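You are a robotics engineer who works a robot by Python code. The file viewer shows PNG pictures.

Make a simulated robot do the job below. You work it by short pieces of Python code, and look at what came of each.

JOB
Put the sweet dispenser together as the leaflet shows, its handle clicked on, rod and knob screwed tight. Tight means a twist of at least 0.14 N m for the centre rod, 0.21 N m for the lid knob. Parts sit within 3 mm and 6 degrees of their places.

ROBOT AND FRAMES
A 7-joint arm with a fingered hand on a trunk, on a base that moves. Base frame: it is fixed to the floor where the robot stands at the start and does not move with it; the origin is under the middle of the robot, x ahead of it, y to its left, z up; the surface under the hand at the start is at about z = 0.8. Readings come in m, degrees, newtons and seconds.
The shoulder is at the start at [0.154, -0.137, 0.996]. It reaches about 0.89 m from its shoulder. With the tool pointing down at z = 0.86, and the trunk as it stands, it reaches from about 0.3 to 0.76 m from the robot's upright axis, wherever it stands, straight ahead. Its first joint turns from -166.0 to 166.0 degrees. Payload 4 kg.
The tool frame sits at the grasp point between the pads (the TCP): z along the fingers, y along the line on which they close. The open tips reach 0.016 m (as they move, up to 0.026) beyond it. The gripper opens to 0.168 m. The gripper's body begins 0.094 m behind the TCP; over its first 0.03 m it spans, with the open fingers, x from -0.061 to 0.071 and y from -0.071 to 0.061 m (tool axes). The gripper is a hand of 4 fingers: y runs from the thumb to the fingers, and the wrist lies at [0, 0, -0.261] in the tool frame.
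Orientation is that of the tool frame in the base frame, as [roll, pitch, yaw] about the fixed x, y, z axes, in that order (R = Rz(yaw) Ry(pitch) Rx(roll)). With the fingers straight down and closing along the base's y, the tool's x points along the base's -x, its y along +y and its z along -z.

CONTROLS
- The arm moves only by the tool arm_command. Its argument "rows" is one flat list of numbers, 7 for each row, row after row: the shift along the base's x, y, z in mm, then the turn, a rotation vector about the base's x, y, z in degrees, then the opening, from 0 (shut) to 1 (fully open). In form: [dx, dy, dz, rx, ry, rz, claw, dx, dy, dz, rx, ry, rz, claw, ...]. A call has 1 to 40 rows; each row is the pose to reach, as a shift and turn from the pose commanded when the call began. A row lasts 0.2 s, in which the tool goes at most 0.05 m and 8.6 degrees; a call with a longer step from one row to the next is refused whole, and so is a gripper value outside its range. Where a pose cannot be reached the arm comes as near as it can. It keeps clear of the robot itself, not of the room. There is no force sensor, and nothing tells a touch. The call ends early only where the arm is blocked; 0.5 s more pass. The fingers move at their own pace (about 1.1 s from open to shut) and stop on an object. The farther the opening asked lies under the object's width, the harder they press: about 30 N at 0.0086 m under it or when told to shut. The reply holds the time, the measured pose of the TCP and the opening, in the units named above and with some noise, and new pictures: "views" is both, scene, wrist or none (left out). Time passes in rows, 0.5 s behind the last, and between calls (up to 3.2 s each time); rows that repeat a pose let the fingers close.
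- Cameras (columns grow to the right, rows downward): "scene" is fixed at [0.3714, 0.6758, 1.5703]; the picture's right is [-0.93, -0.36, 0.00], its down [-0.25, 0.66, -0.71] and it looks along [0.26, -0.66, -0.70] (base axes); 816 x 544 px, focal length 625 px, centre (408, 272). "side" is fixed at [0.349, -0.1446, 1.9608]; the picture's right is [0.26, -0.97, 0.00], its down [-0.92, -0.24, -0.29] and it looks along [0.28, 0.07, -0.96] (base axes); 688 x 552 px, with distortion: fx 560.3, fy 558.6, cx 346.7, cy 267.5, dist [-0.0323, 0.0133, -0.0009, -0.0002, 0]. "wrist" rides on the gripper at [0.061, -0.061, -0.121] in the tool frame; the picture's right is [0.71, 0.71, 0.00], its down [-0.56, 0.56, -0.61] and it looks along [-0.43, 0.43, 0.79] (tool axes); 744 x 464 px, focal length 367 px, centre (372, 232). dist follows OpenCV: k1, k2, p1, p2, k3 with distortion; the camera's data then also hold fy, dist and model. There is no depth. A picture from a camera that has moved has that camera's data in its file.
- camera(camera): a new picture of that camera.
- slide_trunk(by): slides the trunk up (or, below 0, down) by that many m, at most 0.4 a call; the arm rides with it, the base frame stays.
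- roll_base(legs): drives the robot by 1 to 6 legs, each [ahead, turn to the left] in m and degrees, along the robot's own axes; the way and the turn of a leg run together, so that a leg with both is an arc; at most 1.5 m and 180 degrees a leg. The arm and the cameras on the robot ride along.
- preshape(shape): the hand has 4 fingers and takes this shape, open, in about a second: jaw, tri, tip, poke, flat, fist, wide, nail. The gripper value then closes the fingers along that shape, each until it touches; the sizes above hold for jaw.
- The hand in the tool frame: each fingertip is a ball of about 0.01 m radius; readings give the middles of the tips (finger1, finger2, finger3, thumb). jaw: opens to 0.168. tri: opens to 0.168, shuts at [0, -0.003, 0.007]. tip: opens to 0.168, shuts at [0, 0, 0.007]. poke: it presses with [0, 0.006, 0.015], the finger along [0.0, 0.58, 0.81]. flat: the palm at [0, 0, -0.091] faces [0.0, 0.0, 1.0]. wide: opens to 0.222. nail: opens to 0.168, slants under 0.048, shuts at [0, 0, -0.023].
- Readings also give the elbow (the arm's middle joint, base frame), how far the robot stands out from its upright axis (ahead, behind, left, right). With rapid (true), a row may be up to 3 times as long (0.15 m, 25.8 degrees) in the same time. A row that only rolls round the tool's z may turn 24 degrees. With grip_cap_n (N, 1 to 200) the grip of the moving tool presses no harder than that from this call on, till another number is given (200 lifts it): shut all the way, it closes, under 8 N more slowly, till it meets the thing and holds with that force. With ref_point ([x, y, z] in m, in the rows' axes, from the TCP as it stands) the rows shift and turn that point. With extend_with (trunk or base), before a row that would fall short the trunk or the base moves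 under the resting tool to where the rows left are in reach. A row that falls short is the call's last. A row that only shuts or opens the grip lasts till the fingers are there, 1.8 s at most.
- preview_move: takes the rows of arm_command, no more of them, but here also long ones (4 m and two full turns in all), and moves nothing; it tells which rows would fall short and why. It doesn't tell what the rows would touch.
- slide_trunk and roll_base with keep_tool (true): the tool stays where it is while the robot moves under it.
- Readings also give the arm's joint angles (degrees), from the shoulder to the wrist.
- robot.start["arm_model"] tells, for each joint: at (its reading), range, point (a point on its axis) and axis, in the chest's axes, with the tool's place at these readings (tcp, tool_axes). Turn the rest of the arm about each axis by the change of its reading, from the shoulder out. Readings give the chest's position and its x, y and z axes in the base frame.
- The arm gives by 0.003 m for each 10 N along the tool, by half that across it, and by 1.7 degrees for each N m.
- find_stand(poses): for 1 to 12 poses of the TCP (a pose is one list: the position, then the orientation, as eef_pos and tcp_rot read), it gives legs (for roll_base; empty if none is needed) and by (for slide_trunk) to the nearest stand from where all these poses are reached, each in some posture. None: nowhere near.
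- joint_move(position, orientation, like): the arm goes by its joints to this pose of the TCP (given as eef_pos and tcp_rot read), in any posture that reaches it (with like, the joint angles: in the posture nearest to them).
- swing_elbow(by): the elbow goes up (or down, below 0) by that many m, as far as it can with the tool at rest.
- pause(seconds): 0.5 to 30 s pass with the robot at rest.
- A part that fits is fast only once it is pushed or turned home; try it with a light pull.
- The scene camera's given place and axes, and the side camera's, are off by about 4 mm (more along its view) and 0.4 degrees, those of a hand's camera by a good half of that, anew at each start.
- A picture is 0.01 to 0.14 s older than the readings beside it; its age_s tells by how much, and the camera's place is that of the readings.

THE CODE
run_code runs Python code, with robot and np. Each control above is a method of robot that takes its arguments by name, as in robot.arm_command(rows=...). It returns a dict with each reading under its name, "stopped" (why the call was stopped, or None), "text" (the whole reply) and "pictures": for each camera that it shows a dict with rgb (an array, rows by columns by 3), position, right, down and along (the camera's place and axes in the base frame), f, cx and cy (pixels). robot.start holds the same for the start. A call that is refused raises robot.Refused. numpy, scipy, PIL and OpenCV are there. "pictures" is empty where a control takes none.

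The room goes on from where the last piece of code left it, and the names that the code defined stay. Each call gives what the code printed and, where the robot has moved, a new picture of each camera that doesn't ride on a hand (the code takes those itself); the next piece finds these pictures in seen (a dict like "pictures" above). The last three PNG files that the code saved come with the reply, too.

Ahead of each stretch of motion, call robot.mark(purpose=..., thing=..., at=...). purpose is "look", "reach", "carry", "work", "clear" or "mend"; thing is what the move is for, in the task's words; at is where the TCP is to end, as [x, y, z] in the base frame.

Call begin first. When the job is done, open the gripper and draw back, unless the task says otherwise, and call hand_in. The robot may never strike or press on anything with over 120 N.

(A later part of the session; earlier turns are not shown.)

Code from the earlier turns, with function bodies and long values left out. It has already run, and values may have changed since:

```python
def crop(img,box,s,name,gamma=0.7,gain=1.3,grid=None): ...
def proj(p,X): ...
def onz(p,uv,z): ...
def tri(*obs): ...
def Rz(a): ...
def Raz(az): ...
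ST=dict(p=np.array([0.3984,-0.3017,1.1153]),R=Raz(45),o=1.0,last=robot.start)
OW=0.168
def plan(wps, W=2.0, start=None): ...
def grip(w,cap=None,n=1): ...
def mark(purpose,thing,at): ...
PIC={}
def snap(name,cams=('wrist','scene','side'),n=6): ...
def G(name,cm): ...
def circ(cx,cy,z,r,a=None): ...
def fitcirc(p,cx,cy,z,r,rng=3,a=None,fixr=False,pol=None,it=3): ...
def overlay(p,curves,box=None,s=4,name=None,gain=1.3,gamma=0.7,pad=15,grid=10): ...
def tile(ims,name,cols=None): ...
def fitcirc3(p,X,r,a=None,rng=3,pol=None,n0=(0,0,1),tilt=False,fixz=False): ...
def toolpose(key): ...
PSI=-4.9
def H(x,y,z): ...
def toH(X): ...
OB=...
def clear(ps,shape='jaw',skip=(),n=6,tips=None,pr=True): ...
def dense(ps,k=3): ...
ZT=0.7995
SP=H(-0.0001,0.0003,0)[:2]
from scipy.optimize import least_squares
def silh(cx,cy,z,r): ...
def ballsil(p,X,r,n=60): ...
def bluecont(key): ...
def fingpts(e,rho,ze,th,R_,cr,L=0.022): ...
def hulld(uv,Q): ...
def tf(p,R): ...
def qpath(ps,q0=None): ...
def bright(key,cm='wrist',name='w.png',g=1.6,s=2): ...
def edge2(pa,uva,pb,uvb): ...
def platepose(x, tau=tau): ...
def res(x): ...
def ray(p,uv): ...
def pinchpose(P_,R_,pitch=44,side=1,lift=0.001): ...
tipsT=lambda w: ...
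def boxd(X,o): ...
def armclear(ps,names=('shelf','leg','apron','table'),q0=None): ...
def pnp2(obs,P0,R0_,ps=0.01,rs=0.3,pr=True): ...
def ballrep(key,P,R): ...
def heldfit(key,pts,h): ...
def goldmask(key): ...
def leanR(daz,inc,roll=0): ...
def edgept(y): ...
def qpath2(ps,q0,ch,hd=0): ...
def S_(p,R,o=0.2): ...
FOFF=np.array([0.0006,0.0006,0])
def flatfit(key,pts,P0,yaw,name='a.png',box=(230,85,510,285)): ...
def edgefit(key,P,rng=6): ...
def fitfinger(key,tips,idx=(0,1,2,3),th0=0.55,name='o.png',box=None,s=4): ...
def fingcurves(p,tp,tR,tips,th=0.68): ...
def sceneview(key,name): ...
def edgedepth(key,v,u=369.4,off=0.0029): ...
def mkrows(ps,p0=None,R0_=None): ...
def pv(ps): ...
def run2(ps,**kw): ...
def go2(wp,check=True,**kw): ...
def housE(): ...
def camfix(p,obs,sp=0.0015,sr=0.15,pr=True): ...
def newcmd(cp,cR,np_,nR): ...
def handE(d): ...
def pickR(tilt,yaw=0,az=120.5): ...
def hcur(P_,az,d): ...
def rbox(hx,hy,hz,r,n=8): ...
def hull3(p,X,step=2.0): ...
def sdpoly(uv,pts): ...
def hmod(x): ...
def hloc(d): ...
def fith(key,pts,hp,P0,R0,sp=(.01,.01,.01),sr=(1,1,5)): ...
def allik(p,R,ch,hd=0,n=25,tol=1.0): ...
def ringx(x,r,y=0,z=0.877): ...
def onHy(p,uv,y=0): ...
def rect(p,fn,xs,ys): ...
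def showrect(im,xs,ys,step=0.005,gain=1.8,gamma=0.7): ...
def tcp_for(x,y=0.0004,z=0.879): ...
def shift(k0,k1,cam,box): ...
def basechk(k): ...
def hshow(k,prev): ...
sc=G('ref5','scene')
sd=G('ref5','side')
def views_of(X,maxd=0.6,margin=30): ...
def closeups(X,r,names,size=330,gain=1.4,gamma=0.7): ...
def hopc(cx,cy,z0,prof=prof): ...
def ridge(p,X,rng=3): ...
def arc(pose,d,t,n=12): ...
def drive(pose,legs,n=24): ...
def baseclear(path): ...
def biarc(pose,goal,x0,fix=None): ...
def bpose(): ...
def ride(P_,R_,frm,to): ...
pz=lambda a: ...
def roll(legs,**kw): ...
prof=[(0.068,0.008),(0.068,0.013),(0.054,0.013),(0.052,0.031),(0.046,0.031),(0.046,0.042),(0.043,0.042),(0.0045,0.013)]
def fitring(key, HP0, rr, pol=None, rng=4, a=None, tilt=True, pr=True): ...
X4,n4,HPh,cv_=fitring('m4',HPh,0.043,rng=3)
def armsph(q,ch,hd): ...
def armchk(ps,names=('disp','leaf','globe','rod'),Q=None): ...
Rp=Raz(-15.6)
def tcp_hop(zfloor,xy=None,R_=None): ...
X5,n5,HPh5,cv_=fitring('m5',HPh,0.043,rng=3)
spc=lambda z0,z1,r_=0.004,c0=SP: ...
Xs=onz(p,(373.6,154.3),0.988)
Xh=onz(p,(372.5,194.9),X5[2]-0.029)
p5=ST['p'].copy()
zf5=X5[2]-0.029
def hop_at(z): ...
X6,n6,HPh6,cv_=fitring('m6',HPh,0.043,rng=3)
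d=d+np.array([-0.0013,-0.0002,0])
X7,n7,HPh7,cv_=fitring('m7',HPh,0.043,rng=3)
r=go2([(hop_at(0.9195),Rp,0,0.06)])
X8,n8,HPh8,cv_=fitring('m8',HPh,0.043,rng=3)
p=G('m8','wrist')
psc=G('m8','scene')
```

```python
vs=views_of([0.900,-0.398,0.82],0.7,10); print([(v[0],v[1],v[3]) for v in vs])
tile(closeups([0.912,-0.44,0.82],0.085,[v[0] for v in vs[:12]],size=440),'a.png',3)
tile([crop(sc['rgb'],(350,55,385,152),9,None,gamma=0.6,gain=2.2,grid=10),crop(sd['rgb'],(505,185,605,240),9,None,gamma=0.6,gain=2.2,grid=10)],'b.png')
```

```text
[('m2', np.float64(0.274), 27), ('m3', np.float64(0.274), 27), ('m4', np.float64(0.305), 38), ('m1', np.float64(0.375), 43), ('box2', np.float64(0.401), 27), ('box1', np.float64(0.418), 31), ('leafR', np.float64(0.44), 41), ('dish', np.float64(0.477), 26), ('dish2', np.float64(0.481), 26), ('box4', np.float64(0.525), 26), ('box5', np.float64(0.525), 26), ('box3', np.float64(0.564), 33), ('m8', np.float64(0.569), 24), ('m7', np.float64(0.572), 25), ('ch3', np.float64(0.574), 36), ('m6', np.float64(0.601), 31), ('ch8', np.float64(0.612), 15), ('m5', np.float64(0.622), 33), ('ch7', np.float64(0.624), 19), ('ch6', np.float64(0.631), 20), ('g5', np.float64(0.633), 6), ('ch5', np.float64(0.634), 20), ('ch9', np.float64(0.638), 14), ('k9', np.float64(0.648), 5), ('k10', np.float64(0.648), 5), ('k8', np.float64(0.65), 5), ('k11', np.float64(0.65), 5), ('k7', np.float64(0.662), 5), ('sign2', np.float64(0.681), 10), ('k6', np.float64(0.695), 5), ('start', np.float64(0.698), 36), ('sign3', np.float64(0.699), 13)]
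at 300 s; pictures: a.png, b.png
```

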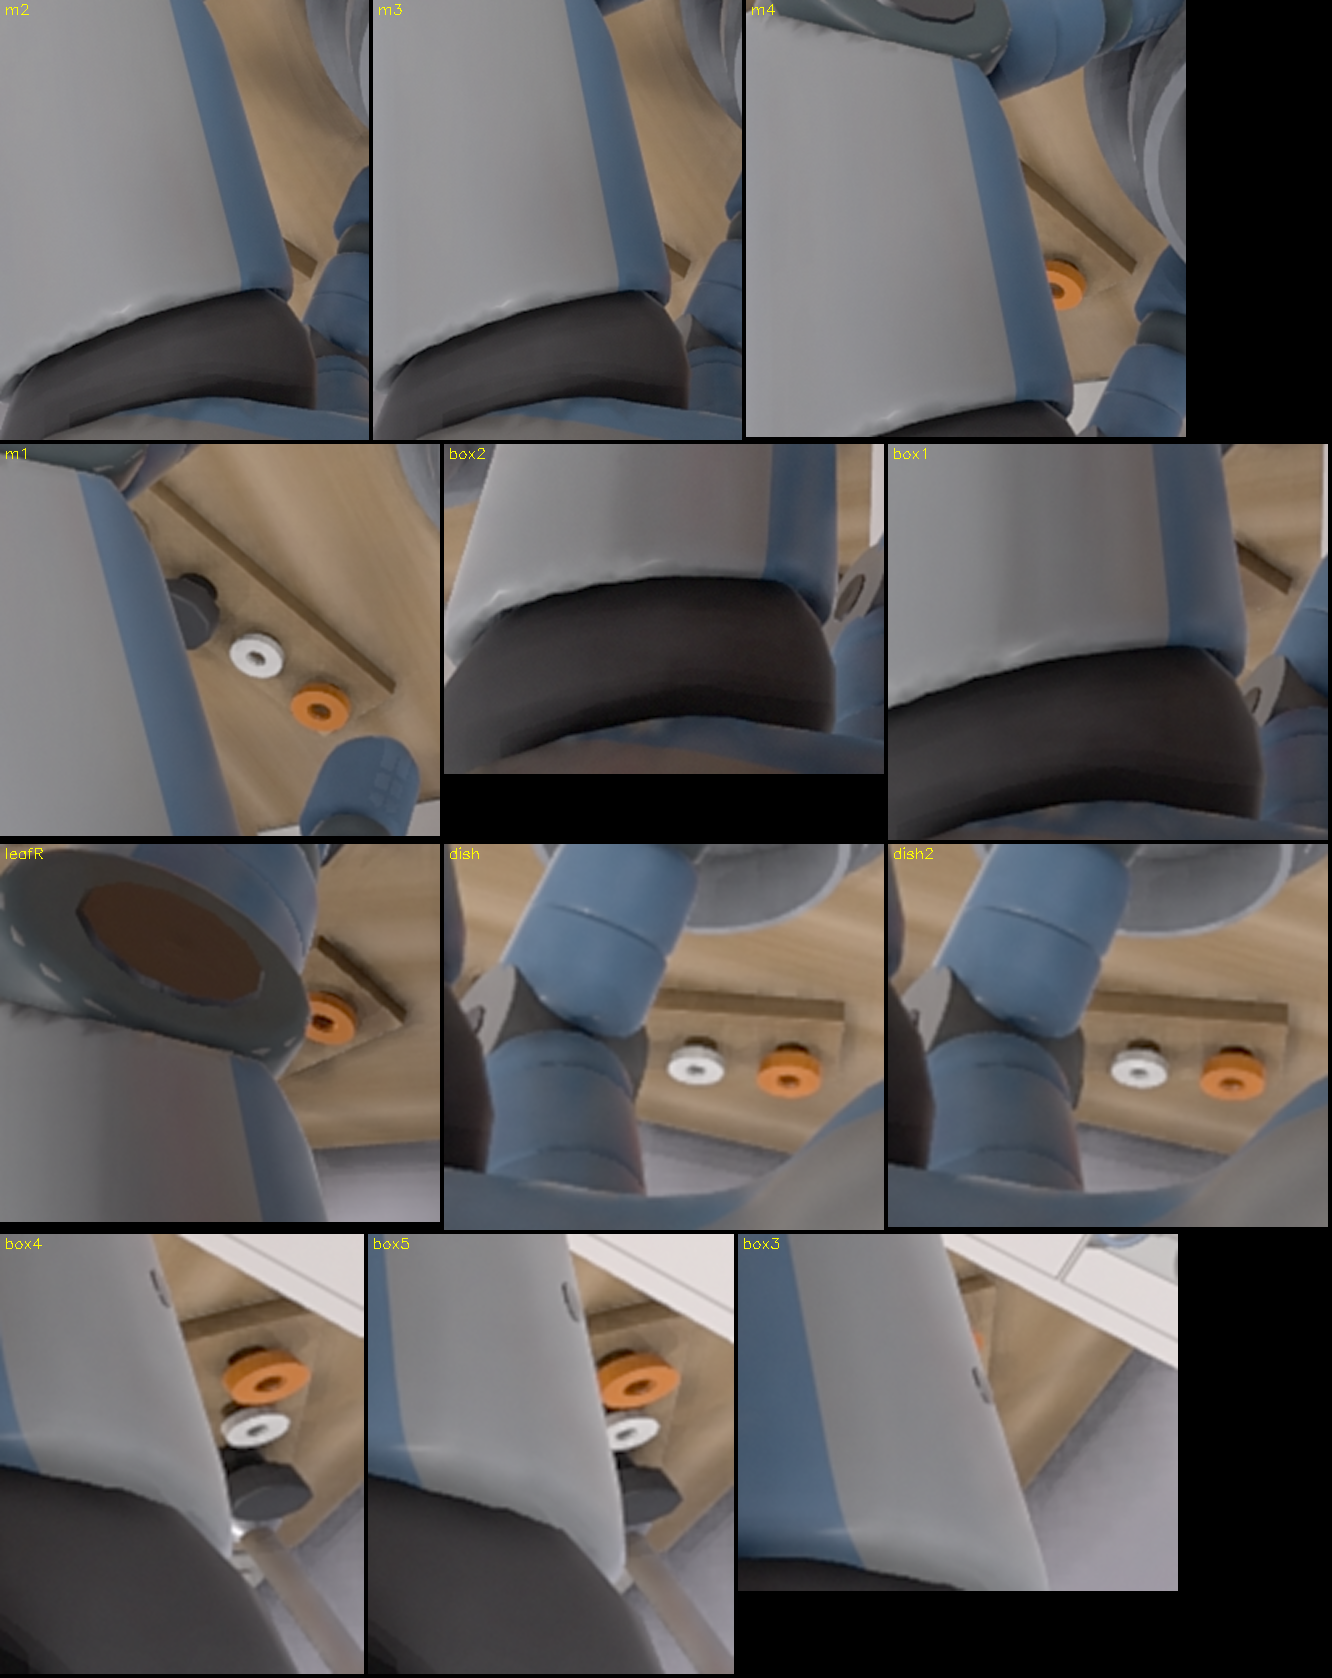

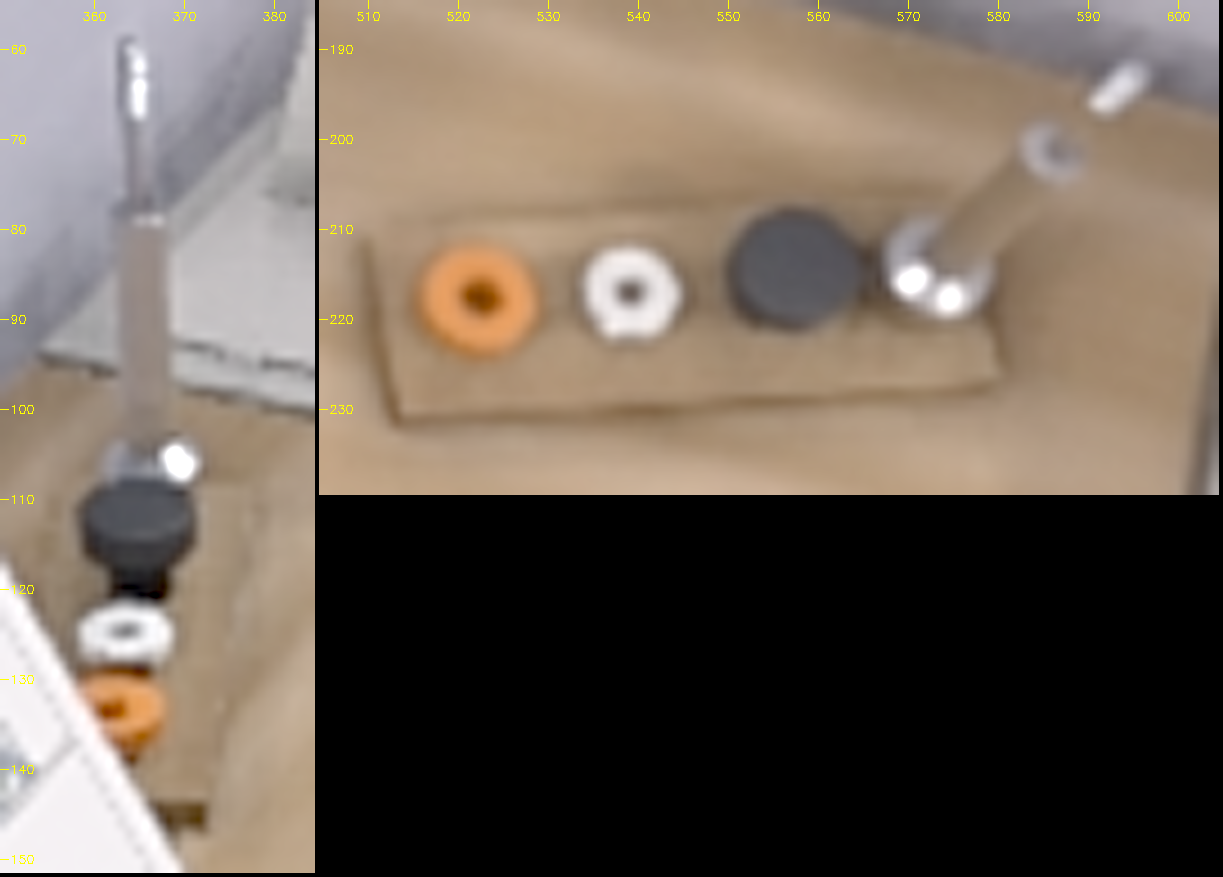

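```python
def zoomat(key,X,hw,s,gain=1.5):
    p=G(*key); u,v=proj(p,np.array(X)[None])[0]; b=(int(max(0,u-hw)),int(max(0,v-hw)),int(u+hw),int(v+hw)); return crop(p['rgb'],b,s,None,gamma=0.7,gain=gain,grid=10)
tile([zoomat(k,[0.906,-0.416,0.82],h,s_) for k,h,s_ in((('m1','wrist'),45,7),(('dish','wrist'),40,8),(('box4','wrist'),35,9),(('leafR','wrist'),40,8))],'a.png',2)
```

```text
at 300 s; pictures: a.png
```

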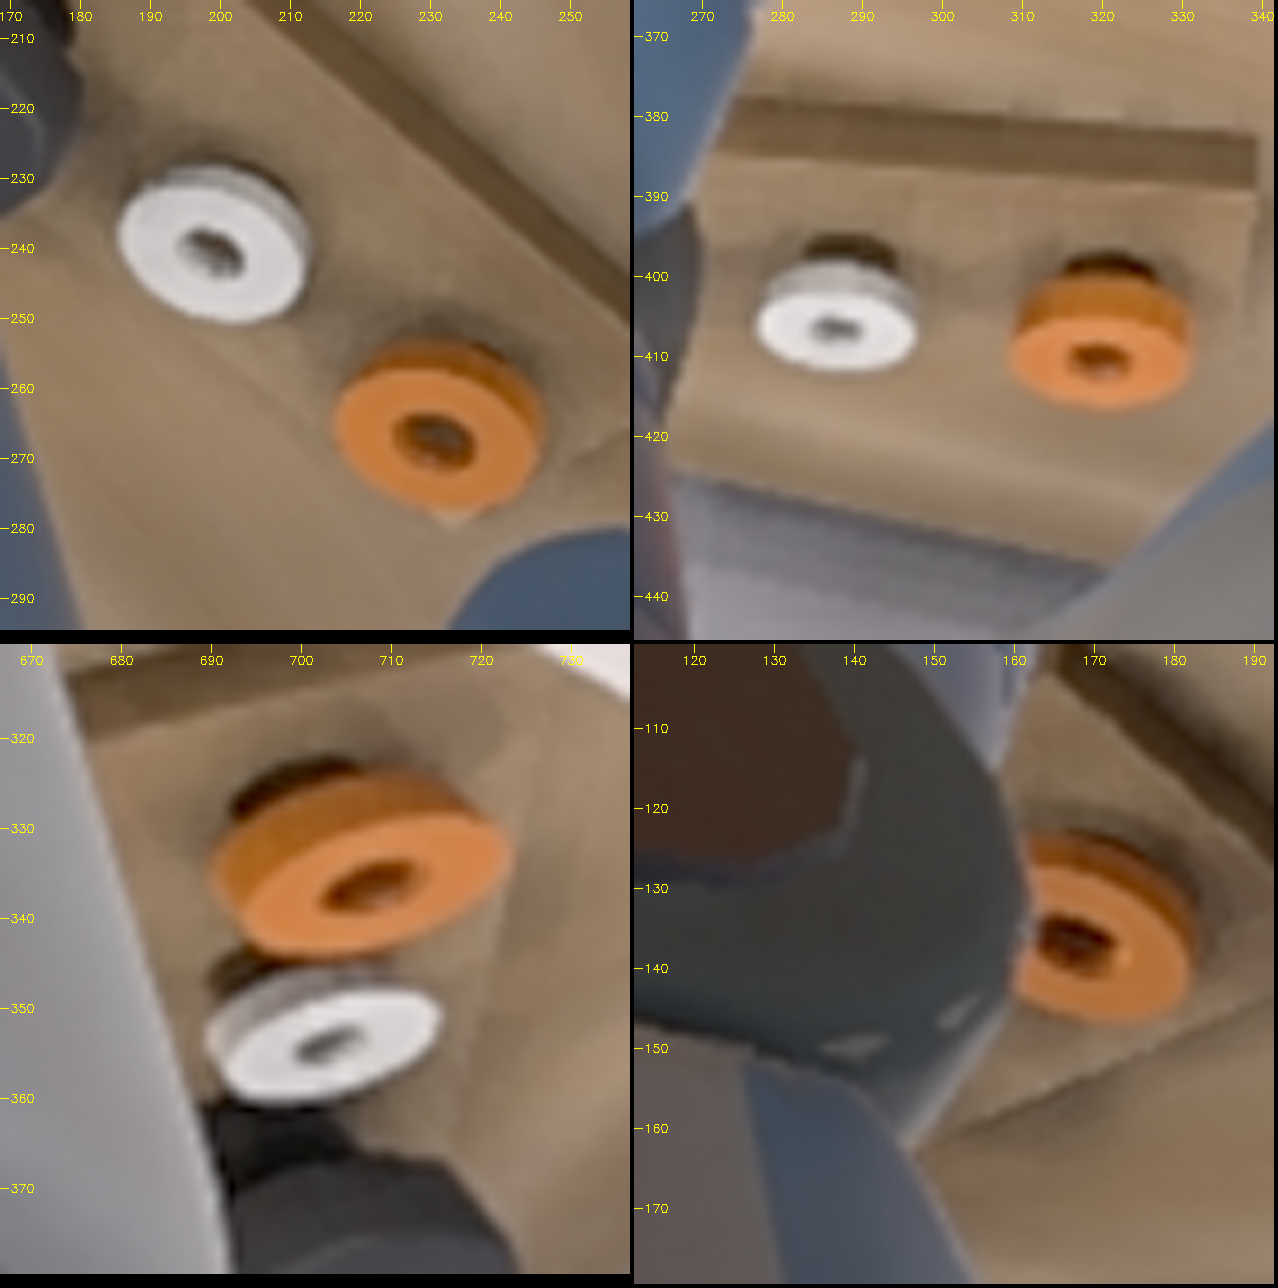

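```python
W_=lambda n:G(n,'wrist')
Xo,res=tri((W_('m1'),(230.5,267.5)),(W_('dish'),(319.8,410.6)),(W_('box4'),(707.8,336.3)),(W_('leafR'),(168,137)),(sd,(522.5,217.5))); print('orange',Xo,res)
Xw,res=tri((W_('m1'),(198.7,240.7)),(W_('dish'),(286.7,406.6)),(W_('box4'),(703.3,354)),(sd,(539.2,216.9)),(sc,(363.5,124.7))); print('washer',Xw,res)
print('rack top corner',tri((W_('dish'),(339.3,389.3)),(sd,(513.2,231)),(sc,(372.3,144))),'bottom',onz(W_('dish'),(339.3,382),ZT))
ims=[]
for k,h,s_ in((('m1','wrist'),45,7),(('dish','wrist'),40,8)):
    p=G(*k); o=onz(p,(230.5,267.5) if k[0]=='m1' else (319.8,410.6),Xo[2]); w=onz(p,(198.7,240.7) if k[0]=='m1' else (286.7,406.6),Xw[2])
    cur=[circ(o[0],o[1],o[2],0.012),circ(o[0],o[1],o[2]-0.006,0.012),circ(o[0],o[1],o[2],0.0048),circ(o[0],o[1],ZT+0.008,0.007),circ(w[0],w[1],w[2],0.011),circ(w[0],w[1],w[2]-0.005,0.011),circ(w[0],w[1],w[2],0.0038),circ(w[0],w[1],ZT+0.008,0.007)]
    ims.append(overlay(p,cur,s=9,pad=8))
tile(ims,'a.png')
```

```text
orange [ 0.9008 -0.3956  0.8228] [[-0.5, -0.1], [0.2, -0.2], [0.1, 0.6], [0.4, -0.2], [-0.1, 0.1]]
washer [ 0.9132 -0.4316  0.8206] [[-0.5, -0.2], [0.5, -0.2], [-0.2, 0.3], [-0.0, -0.0], [-0.0, 0.0]]
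rack top corner (array([ 0.8715, -0.3845,  0.8084]), [[0.4, -0.5], [0.1, -0.2], [0.1, -0.1]]) bottom [ 0.87273795 -0.38512493  0.7995    ]
at 300 s; pictures: a.png
```

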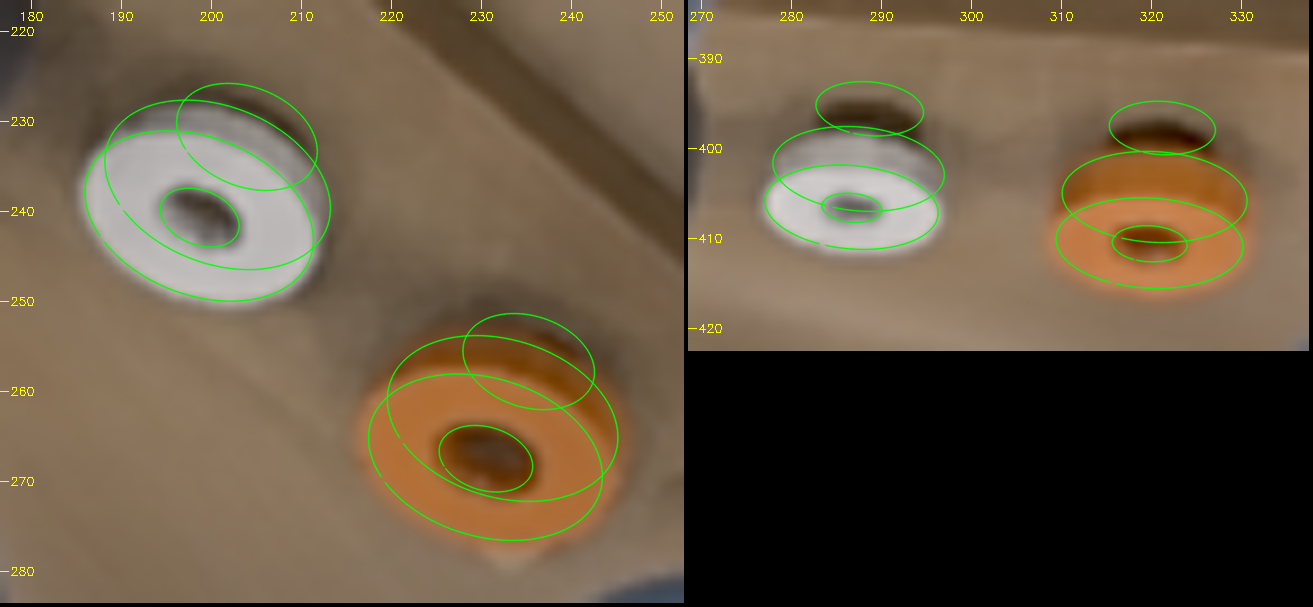

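```python
OB['hopper']=('cyl',SP[0],SP[1],0.918,0.923,0.068); OB['step']=('cyl',SP[0],SP[1],0.918,0.941,0.054,0.043); OB['tub']=('cyl',SP[0],SP[1],0.918,0.952,0.046,0.043)
OB['spindle']=('cyl',SP[0],SP[1],0.8,0.988,0.0042)
ra=np.array([0.326,-0.9455,0]); rn=np.array([0.9455,0.326,0]); 
OB['rack']=('box',np.array([0.9008,-0.3956,0.804])+ra*0.055,np.stack([ra,rn,[0,0,1]],1),np.array([0.075,0.024,0.0045]))
OB['washer']=('cyl',Xw[0],Xw[1],0.8165,0.8206,0.0115); OB['knob']=('cyl',0.9255,-0.4675,0.81,0.835,0.015)
OB['handle']=('box',H(-0.064,0,0.879),Rz(PSI),np.array([0.013,0.021,0.008]))
mark('clear','hopper',hop_at(1.0))
r=run2([(hop_at(0.921),Rp,0.0),(hop_at(0.921),Rp,0.122/OW),(hop_at(0.921),Rp,0.122/OW)])
Ro=Raz(19); hovO=Xo+[0,0,0.045]-Ro@FOFF
wp=[(hop_at(0.96),Rp,0.122,0.6),(hop_at(1.005),Rp,0.115,0.9)]
wp2=[(np.array([0.68,-0.27,1.02]),Raz(0),0.06,1),(np.array([0.87,-0.39,0.94]),Ro,0.036,1),(hovO,Ro,0.036,0.6)]
ps=plan(wp+wp2); armchk(ps); clear(dense(ps)[4:],n=5); print(pv(ps)); clear([(Xo+[0,0,0.0045]-Ro@FOFF,Ro,0.034/OW)])
```

```text
t 302.0 pos [0.5521, -0.1304, 0.9382] open 0.1218 q [-103.5, 70.3, 8.7, 115.0, 0.2, 56.1, -13.5] err [-1.7  0.8 -1.7] 0.41
arm: {'disp': (120, 17, 5), 'leaf': (51, 17, 15), 'globe': (527, 17, 10), 'rod': (140, 17, 15)} ik err 0.0 margin [61. 65. 57. 33. 84. 37. 99.] end [-40.  31.  61.  44.  -0.  75. -72.]
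clear: step 7.7(r0,f0), tub 11.6(r0,f0), spindle 17.6(r10,f0), leaf 18.3(r38,f1), hopper 19.2(r0,f0)
every row is in reach
fingertips at the last pose, as now bent (base frame): [[0.837, -0.366, 0.861], [0.932, -0.333, 0.86], [0.965, -0.428, 0.861], [0.87, -0.46, 0.861]]
clear: rack 1.6(r0,f0), washer 4.6(r0,f2), table 10.6(r0,f0), knob 29.8(r0,f3), apron 35.1(r0,f0), leaf 39.6(r0,f4)
at 302 s; pictures: scene, side
```

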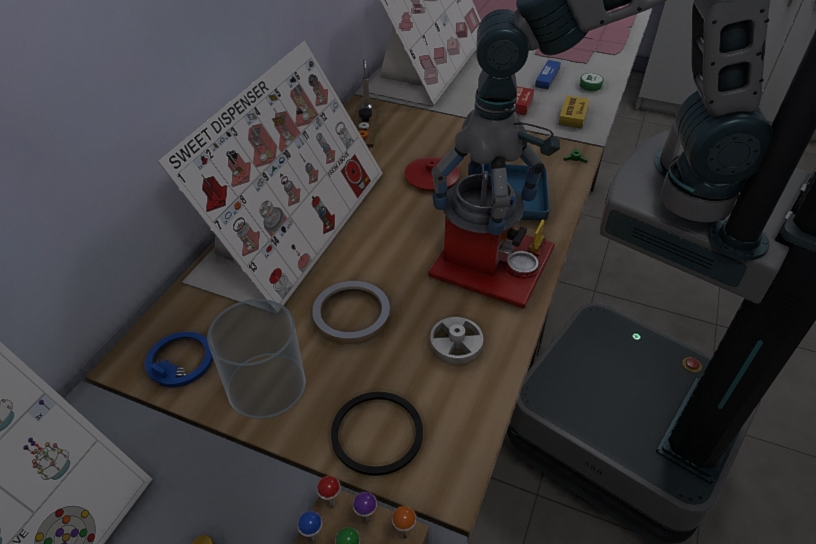

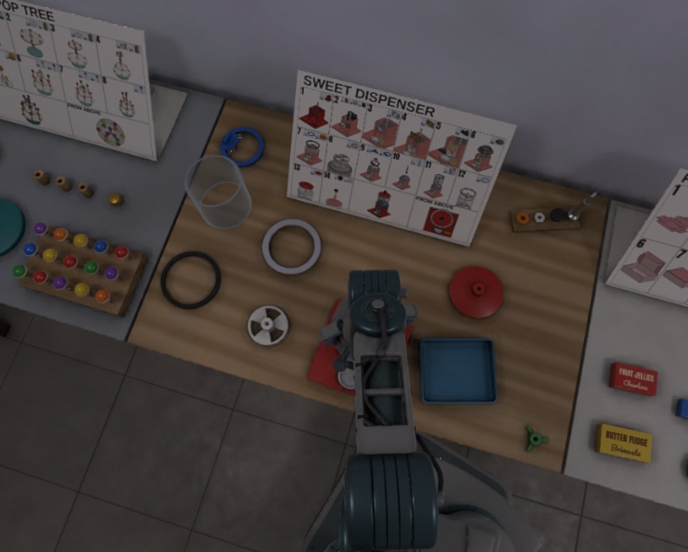

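```python
r=go2(wp)
mark('reach','orange spacer',Xo+[0,0,0.0045])
wp2=[(np.array([0.68,-0.29,1.02]),Raz(0),0.06,1),(np.array([0.86,-0.40,0.94]),Ro,0.036,1),(hovO,Ro,0.036,0.6)]
clear(dense(plan(wp2)),n=3)
r=go2(wp2)
snap('n1',n=6); p=G('n1','wrist'); Pt,Rt=toolpose(('n1','wrist')); print(ST['p']-Pt)
Xn,nn_,HPo,cv_=fitring('n1',Rt.T@(Xo-Pt),0.013,rng=4,tilt=False); print(Xn-Xo)
print(fitcirc(p,Xo[0],Xo[1],Xo[2],0.013,rng=4),fitcirc(p,Xo[0],Xo[1],Xo[2],0.0052,rng=3))
overlay(p,[circ(*Xo,0.013),circ(*Xo,0.0052),circ(*Xw,0.0115)],box=(240,60,520,260),s=4,name='a.png')
psc=G('n1','scene'); ps_=G('n1','side')
tile([overlay(psc,hopc(SP[0],SP[1],0.910,prof[:2]+prof[5:6]),box=(435,160,545,260),s=6.6,gain=2),overlay(ps_,hopc(SP[0],SP[1],0.910,prof[:2]+prof[5:6])+[np.array([H(0,0,0.951),H(-0.06,0,0.951)])],box=(320,280,415,380),s=6.6,gain=2)],'b.png')
```

```text
t 303.5 pos [0.5523, -0.1295, 1.0217] open 0.1148 q [-100.4, 66.6, 1.2, 106.5, 0.4, 72.1, -13.1] err [-1.5  1.7 -2.2] 0.41
clear: spindle 17.6(r6,f0), leaf 27.2(r34,f1), washer 32.7(r44,f2)
t 307.0 pos [0.9017, -0.3958, 0.8675] open 0.0358 q [-41.0, 31.8, 61.3, 43.4, 0.2, 75.1, -72.0] err [ 0.6  0.6 -0.3] 0.1
[-0.00046052 -0.00370458 -0.00080581]
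n1 centre in tool [ 0.1 -3.6 44.1] tilt world deg [-0. -0.] med 0.08 44
[-0.00097023  0.0005162   0.00174127]
(array([ 0.90011414, -0.3952621 ,  0.01368386]), 0.24177833702419244, 0.6444444444444445) (array([ 0.90088544, -0.39489256,  0.00567477]), 0.0963497322036479, 1.0)
at 307 s; pictures: scene, side, a.png, b.png
```

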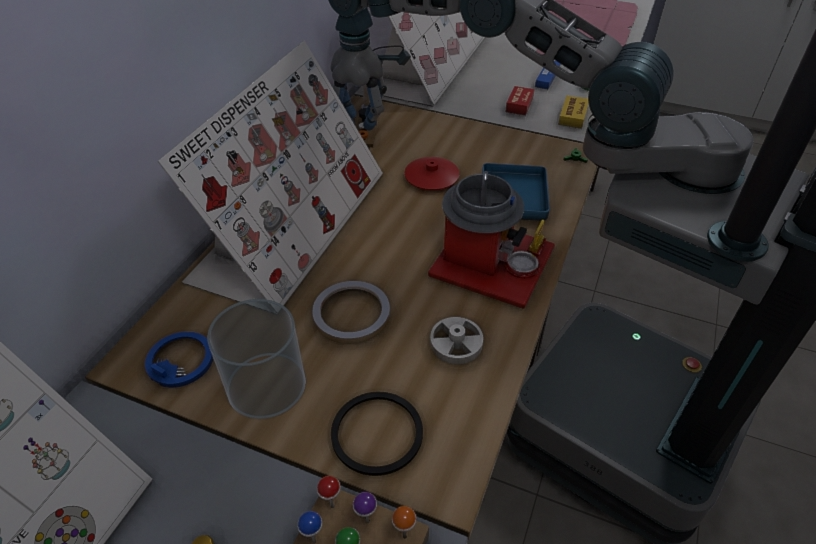

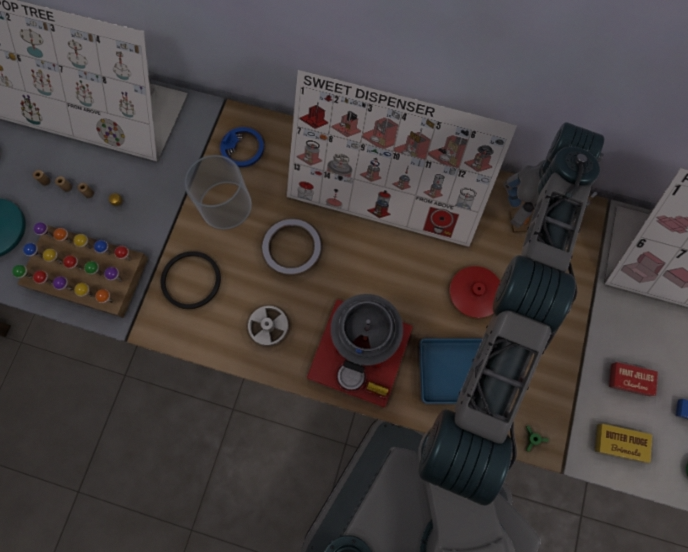

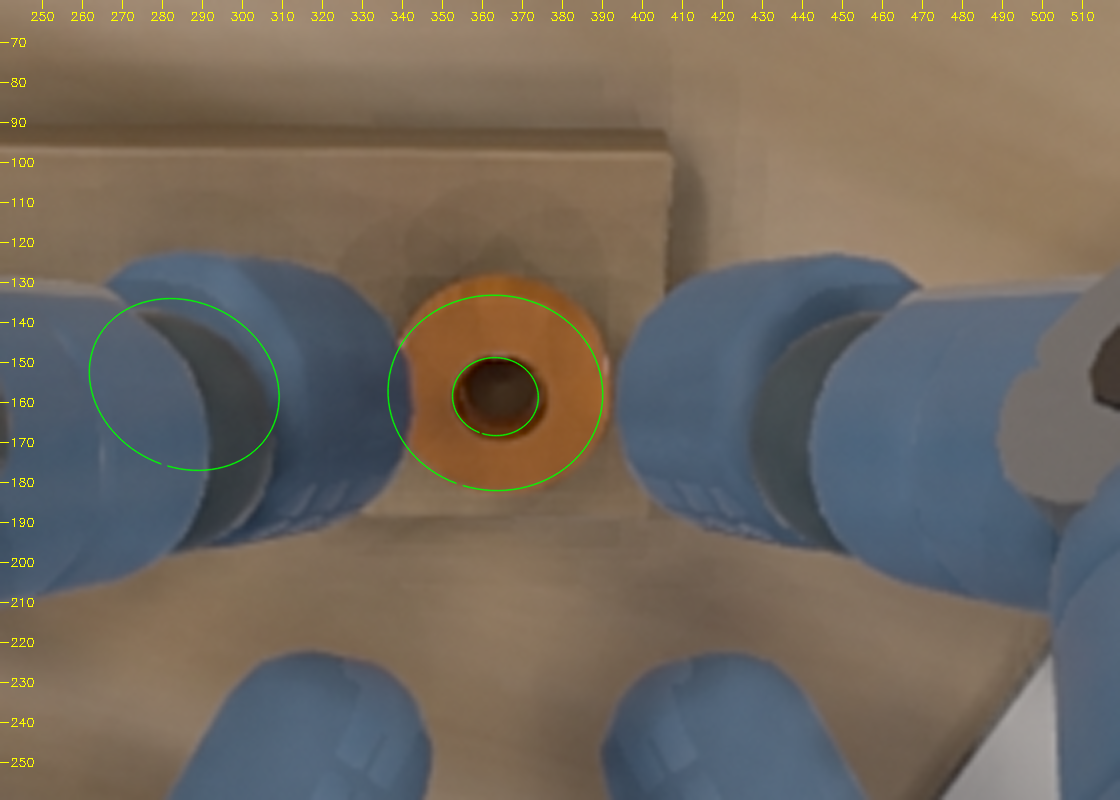

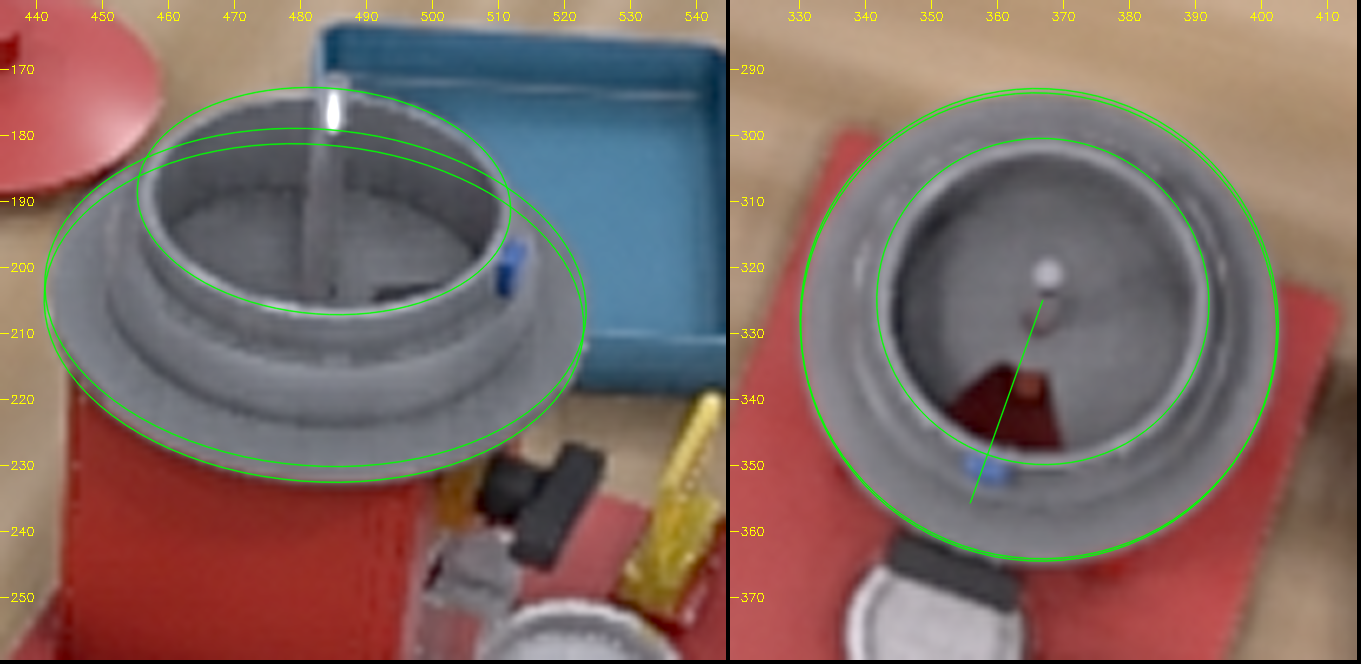

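```python
off=ST['p']-Pt
Xo2=np.array([0.9009,-0.3949,0.8228]); pg=Xo2+[0,0,0.0043]-Ro@FOFF+off
r=go2([(pg+[0,0,0.012],Ro,0.036,0.4),(pg,Ro,0.035,0.15)])
snap('n2',('wrist',),4); p=G('n2','wrist'); Pt,Rt=toolpose(('n2','wrist')); print('tool vs aim',(Pt-(pg-off)).round(4))
def holefit(key,X,rr=0.0056,rng=4,a=None):
    p=G(key,'wrist'); Pt,Rt=toolpose((key,'wrist')); x,md,ok=fitcirc(p,X[0],X[1],X[2],rr,rng=rng,a=a); HP=Rt.T@(np.r_[x[:2],X[2]]-Pt)
    print(key,'hole',x.round(4),round(md,2),'in tool',((HP-FOFF)*1e3).round(1)); return np.r_[x[:2],X[2]],HP
Xa,HPo=holefit('n2',Xo2)
crop(p['rgb'],(280,110,460,300),4,'a.png',grid=10);
```

```text
t 308.5 pos [0.9006, -0.3995, 0.8272] open 0.036 q [-41.7, 33.2, 64.1, 46.2, 0.1, 69.4, -72.6] err [-0.1 -0.1  0.9] 0.22
tool vs aim [-0.0022 -0.0032  0.0017]
n2 hole [ 0.901  -0.3966  0.0057] 0.12 in tool [-1.4  2.3  6. ]
at 309 s; pictures: scene, side, a.png
```

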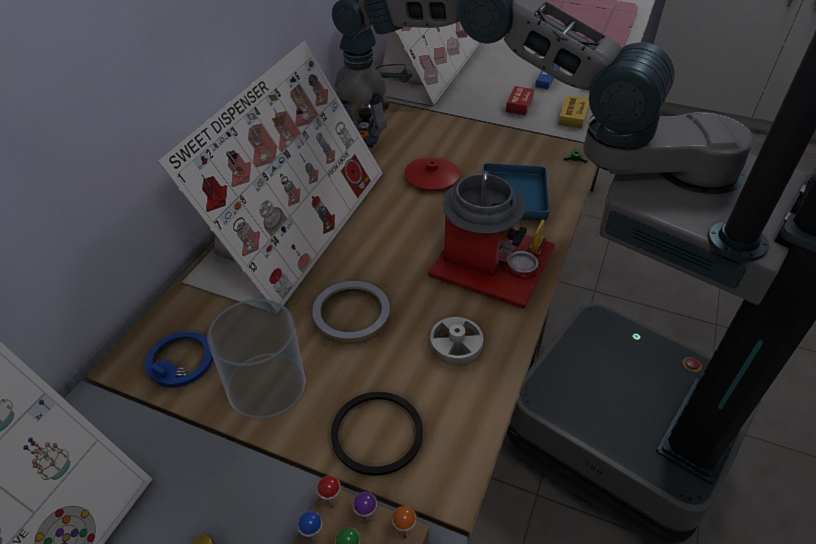

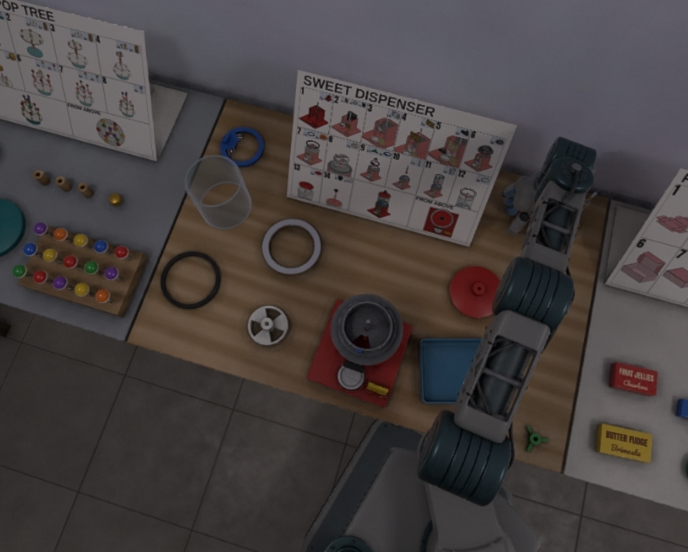

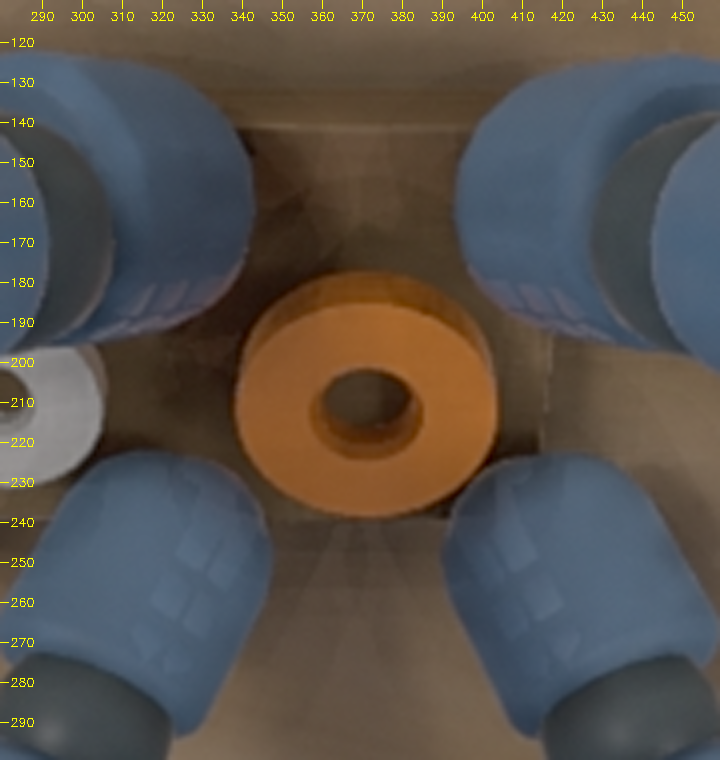

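```python
def toolcam(key):
    p=dict(G(key,'wrist')); Pt,Rt=toolpose((key,'wrist')); p['position']=Rt.T@(np.array(p['position'])-Pt)-FOFF
    for k in('right','down','along'): p[k]=Rt.T@np.array(p[k])
    return p
def tfit(key,X0,rr,a=None,rng=3,pol=None,tilt=False,pr=True):
    # circle of known radius in the finger-axis tool frame
    p=toolcam(key); x,cv_,md,nn=fitcirc3(p,X0,rr,a=a,rng=rng,pol=pol,tilt=tilt)
    if pr: print(key,'r',rr,'centre',(x[:3]*1e3).round(1),'tilt',np.degrees(x[3:]).round(1),'med',round(md,2),nn)
    return x,cv_
def circ_uv(key,uvs,rr,X0):
    p=toolcam(key)
    f=lambda x:sdpoly(proj(p,circ(*x,rr,np.arange(0,360,2))),uvs)
    s=least_squares(f,X0,x_scale=1e-3); return s.x
for rr in(0.013,0.0133,0.0135):
    a1=tfit('n1',np.array([0,-0.003,0.045]),rr,a=np.r_[np.arange(30,185,4)],pr=False)[0]
    x1=circ_uv('n1',[(391.7,158),(365,182.6),(384,175),(346,175.5),(365,133.3),(383,140.5)],rr,[0,0,0.045])
    x2,cv_=tfit('n2',circ_uv('n2',[(338.4,211),(403.9,211),(371,238.8),(371,185)],rr,[0,0,0.003]),rr,rng=1.6)
    print('  n1',(x1*1e3).round(1),'dz',round((x1[2]-x2[2])*1e3,1))
overlay(toolcam('n2'),[cv_],s=8,name='a.png');
```

```text
n2 r 0.013 centre [-0.4  1.3  4.1] tilt [0. 0.] med 0.08 57
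  n1 [-0.4 -3.4 45.1] dz 41.0
n2 r 0.0133 centre [-1.8  2.7  6.8] tilt [0. 0.] med 0.08 57
  n1 [-1.8 -2.1 48.8] dz 42.0
n2 r 0.0135 centre [-2.7  3.6  8.7] tilt [0. 0.] med 0.08 57
  n1 [-2.7 -1.3 51.3] dz 42.6
at 309 s; pictures: a.png
```

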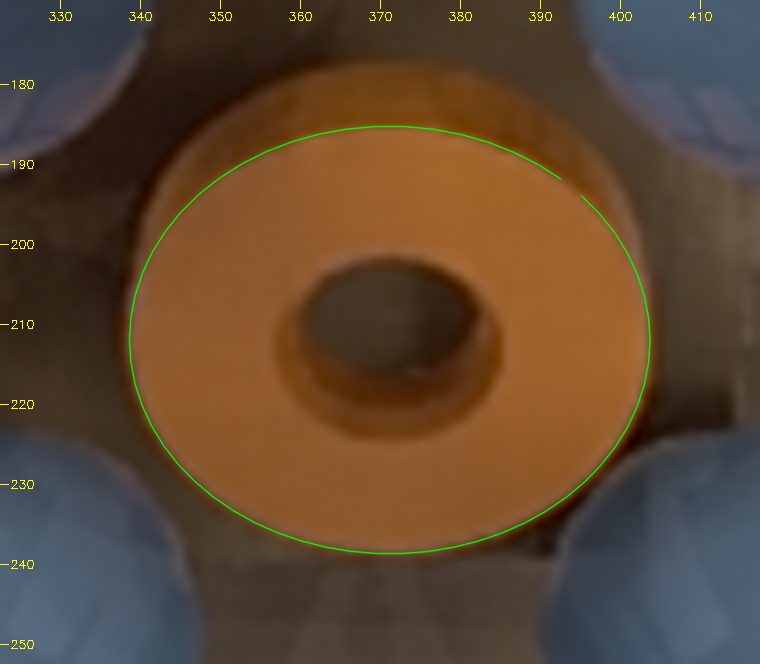

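```python
r=grip(0.0,cap=8)
snap('n3',('wrist',),3)
mark('carry','orange spacer',np.r_[SP,0.945])
p0=ST['p'].copy()
r=go2([(p0+[0,0,0.008],None,0,0.15),(p0+[-0.003,-0.003,0.05],None,0,0.5)])
snap('n4',('wrist',),4); print(r['fingertips'])
tile([crop(PIC[k,'wrist']['rgb'],(300,140,440,290),4.5,None,grid=10) for k in('n3','n4')],'a.png')
```

```text
t 309.7 pos [0.9006, -0.3993, 0.8268] rot [179.9, 0.2, 154.0] open 0.0236 q [-41.8, 33.3, 64.1, 46.3, 0.1, 69.3, -72.6] stopped None err mm [-0.1  0.1  0.5] deg 0.22
tips [[0.0209, -0.0001, 0.0063], [0.0002, 0.0214, 0.0056], [-0.0203, 0.0002, 0.0055], [-0.0005, -0.0193, 0.0053]]
t 311.4 pos [0.8979, -0.4025, 0.8753] open 0.0238 q [-40.4, 32.0, 59.0, 46.1, 0.1, 74.7, -72.6] err [ 0.2 -0.1 -1. ] 0.1
[[0.0209, -0.0001, 0.0063], [0.0004, 0.0196, 0.0058], [-0.0183, -0.0003, 0.0062], [-0.0005, -0.0193, 0.0053]]
at 311 s; pictures: scene, side, a.png
```

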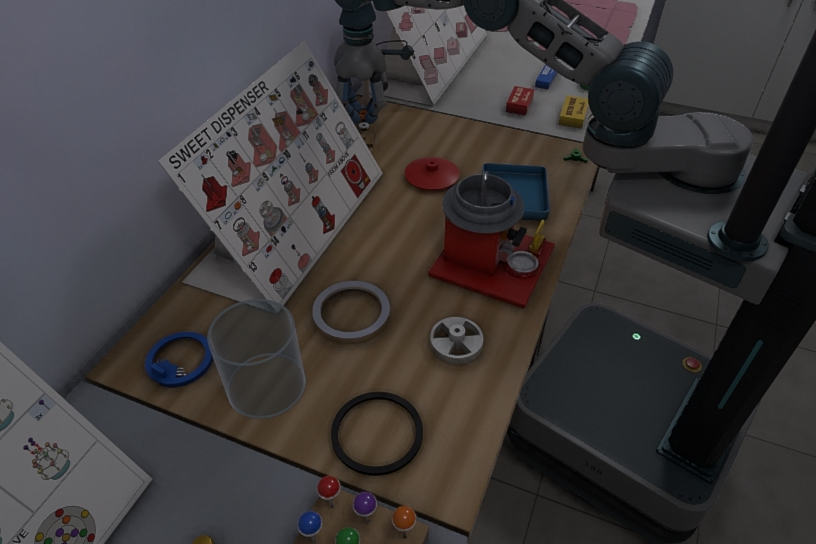

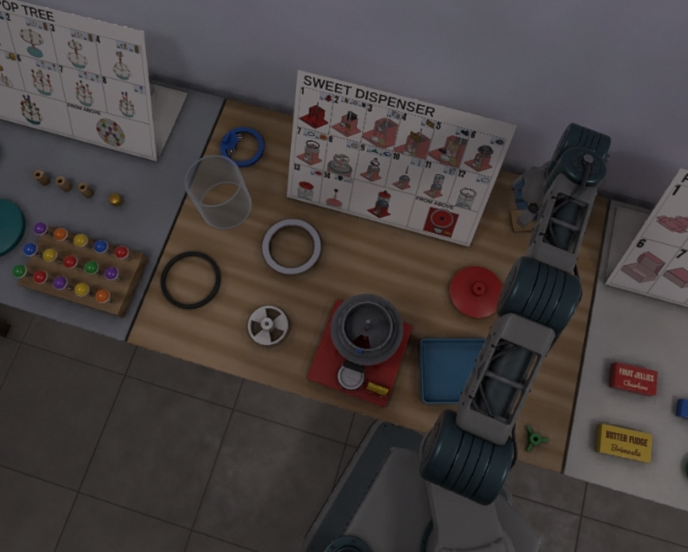

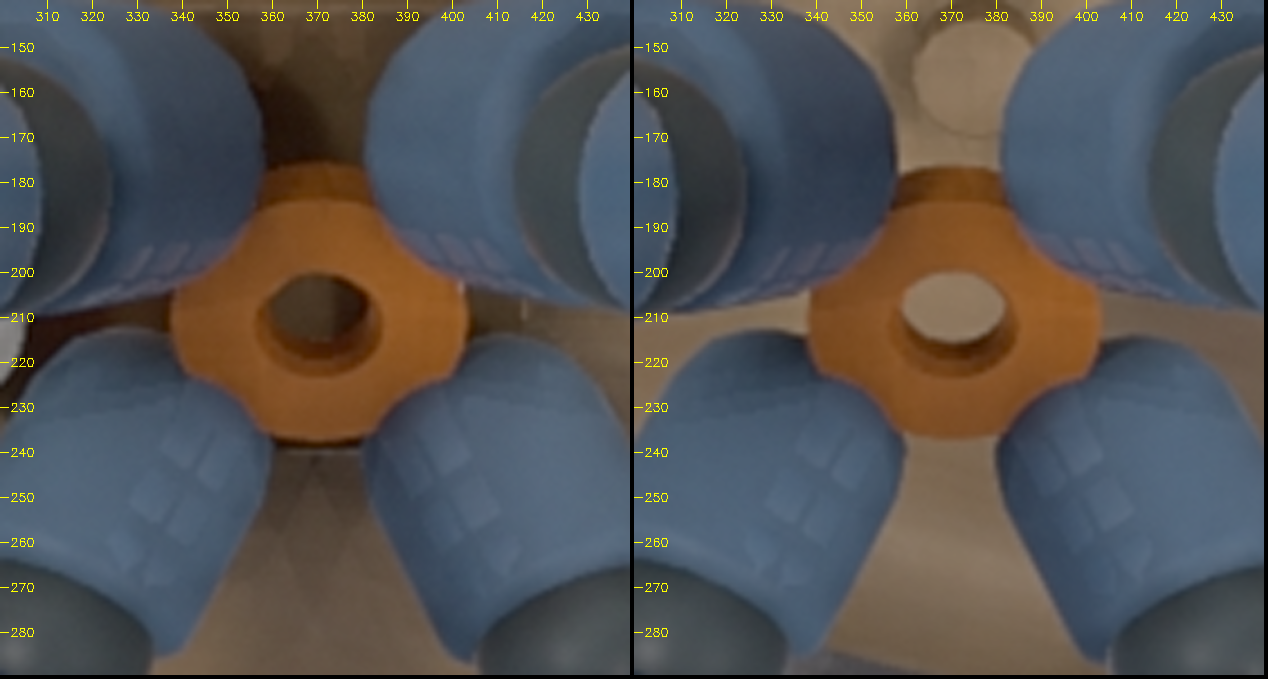

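```python
x4=circ_uv('n4',[(338.3,211),(403.2,211),(370.5,236.8),(370.5,184.2)],0.013,[0,0,0.004]); print(x4)
HPo=x4+FOFF; Rp=Raz(-5)
hv=np.r_[SP,1.028]-Rp@HPo+np.array([0.0005,-0.001,0])
wp=[(np.array([0.85,-0.39,0.96]),Raz(16),0,0.7),(np.array([0.66,-0.24,1.04]),Raz(0),0,0.8),(hv,Rp,0,0.5)]
ps=plan(wp); armchk(ps); clear(dense(ps),n=3,tips=np.array(r['fingertips']))
r=go2(wp)
snap('n5',('wrist',),6); p=G('n5','wrist')
tile([crop(p['rgb'],(320,100,420,250),6,None,grid=10),overlay(p,spc(0.975,0.9865,0.0042)+[circ(*SP,0.988,0.003)],box=(320,100,420,250),s=6)],'a.png')
```

```text
[-0.00072558  0.00133558  0.00550171]
arm: {'disp': (170, 19, 5), 'leaf': (394, 19, 15), 'globe': (451, 19, 15), 'rod': (561, 19, 15)} ik err 0.0 margin [ 66.  71.  60.  42.  84.  37. 100.] end [-98.  63.  -0. 105.  -0.  75. -22.]
clear: spindle 29.7(r54,f0), leaf 29.9(r8,f1), washer 42.5(r0,f2)
t 315.8 pos [0.5538, -0.1298, 1.0329] open 0.0238 q [-99.4, 65.1, 0.7, 104.7, 0.4, 74.6, -23.4] err [-0.  -0.7 -0.6] 0.22
at 316 s; pictures: scene, side, a.png
```

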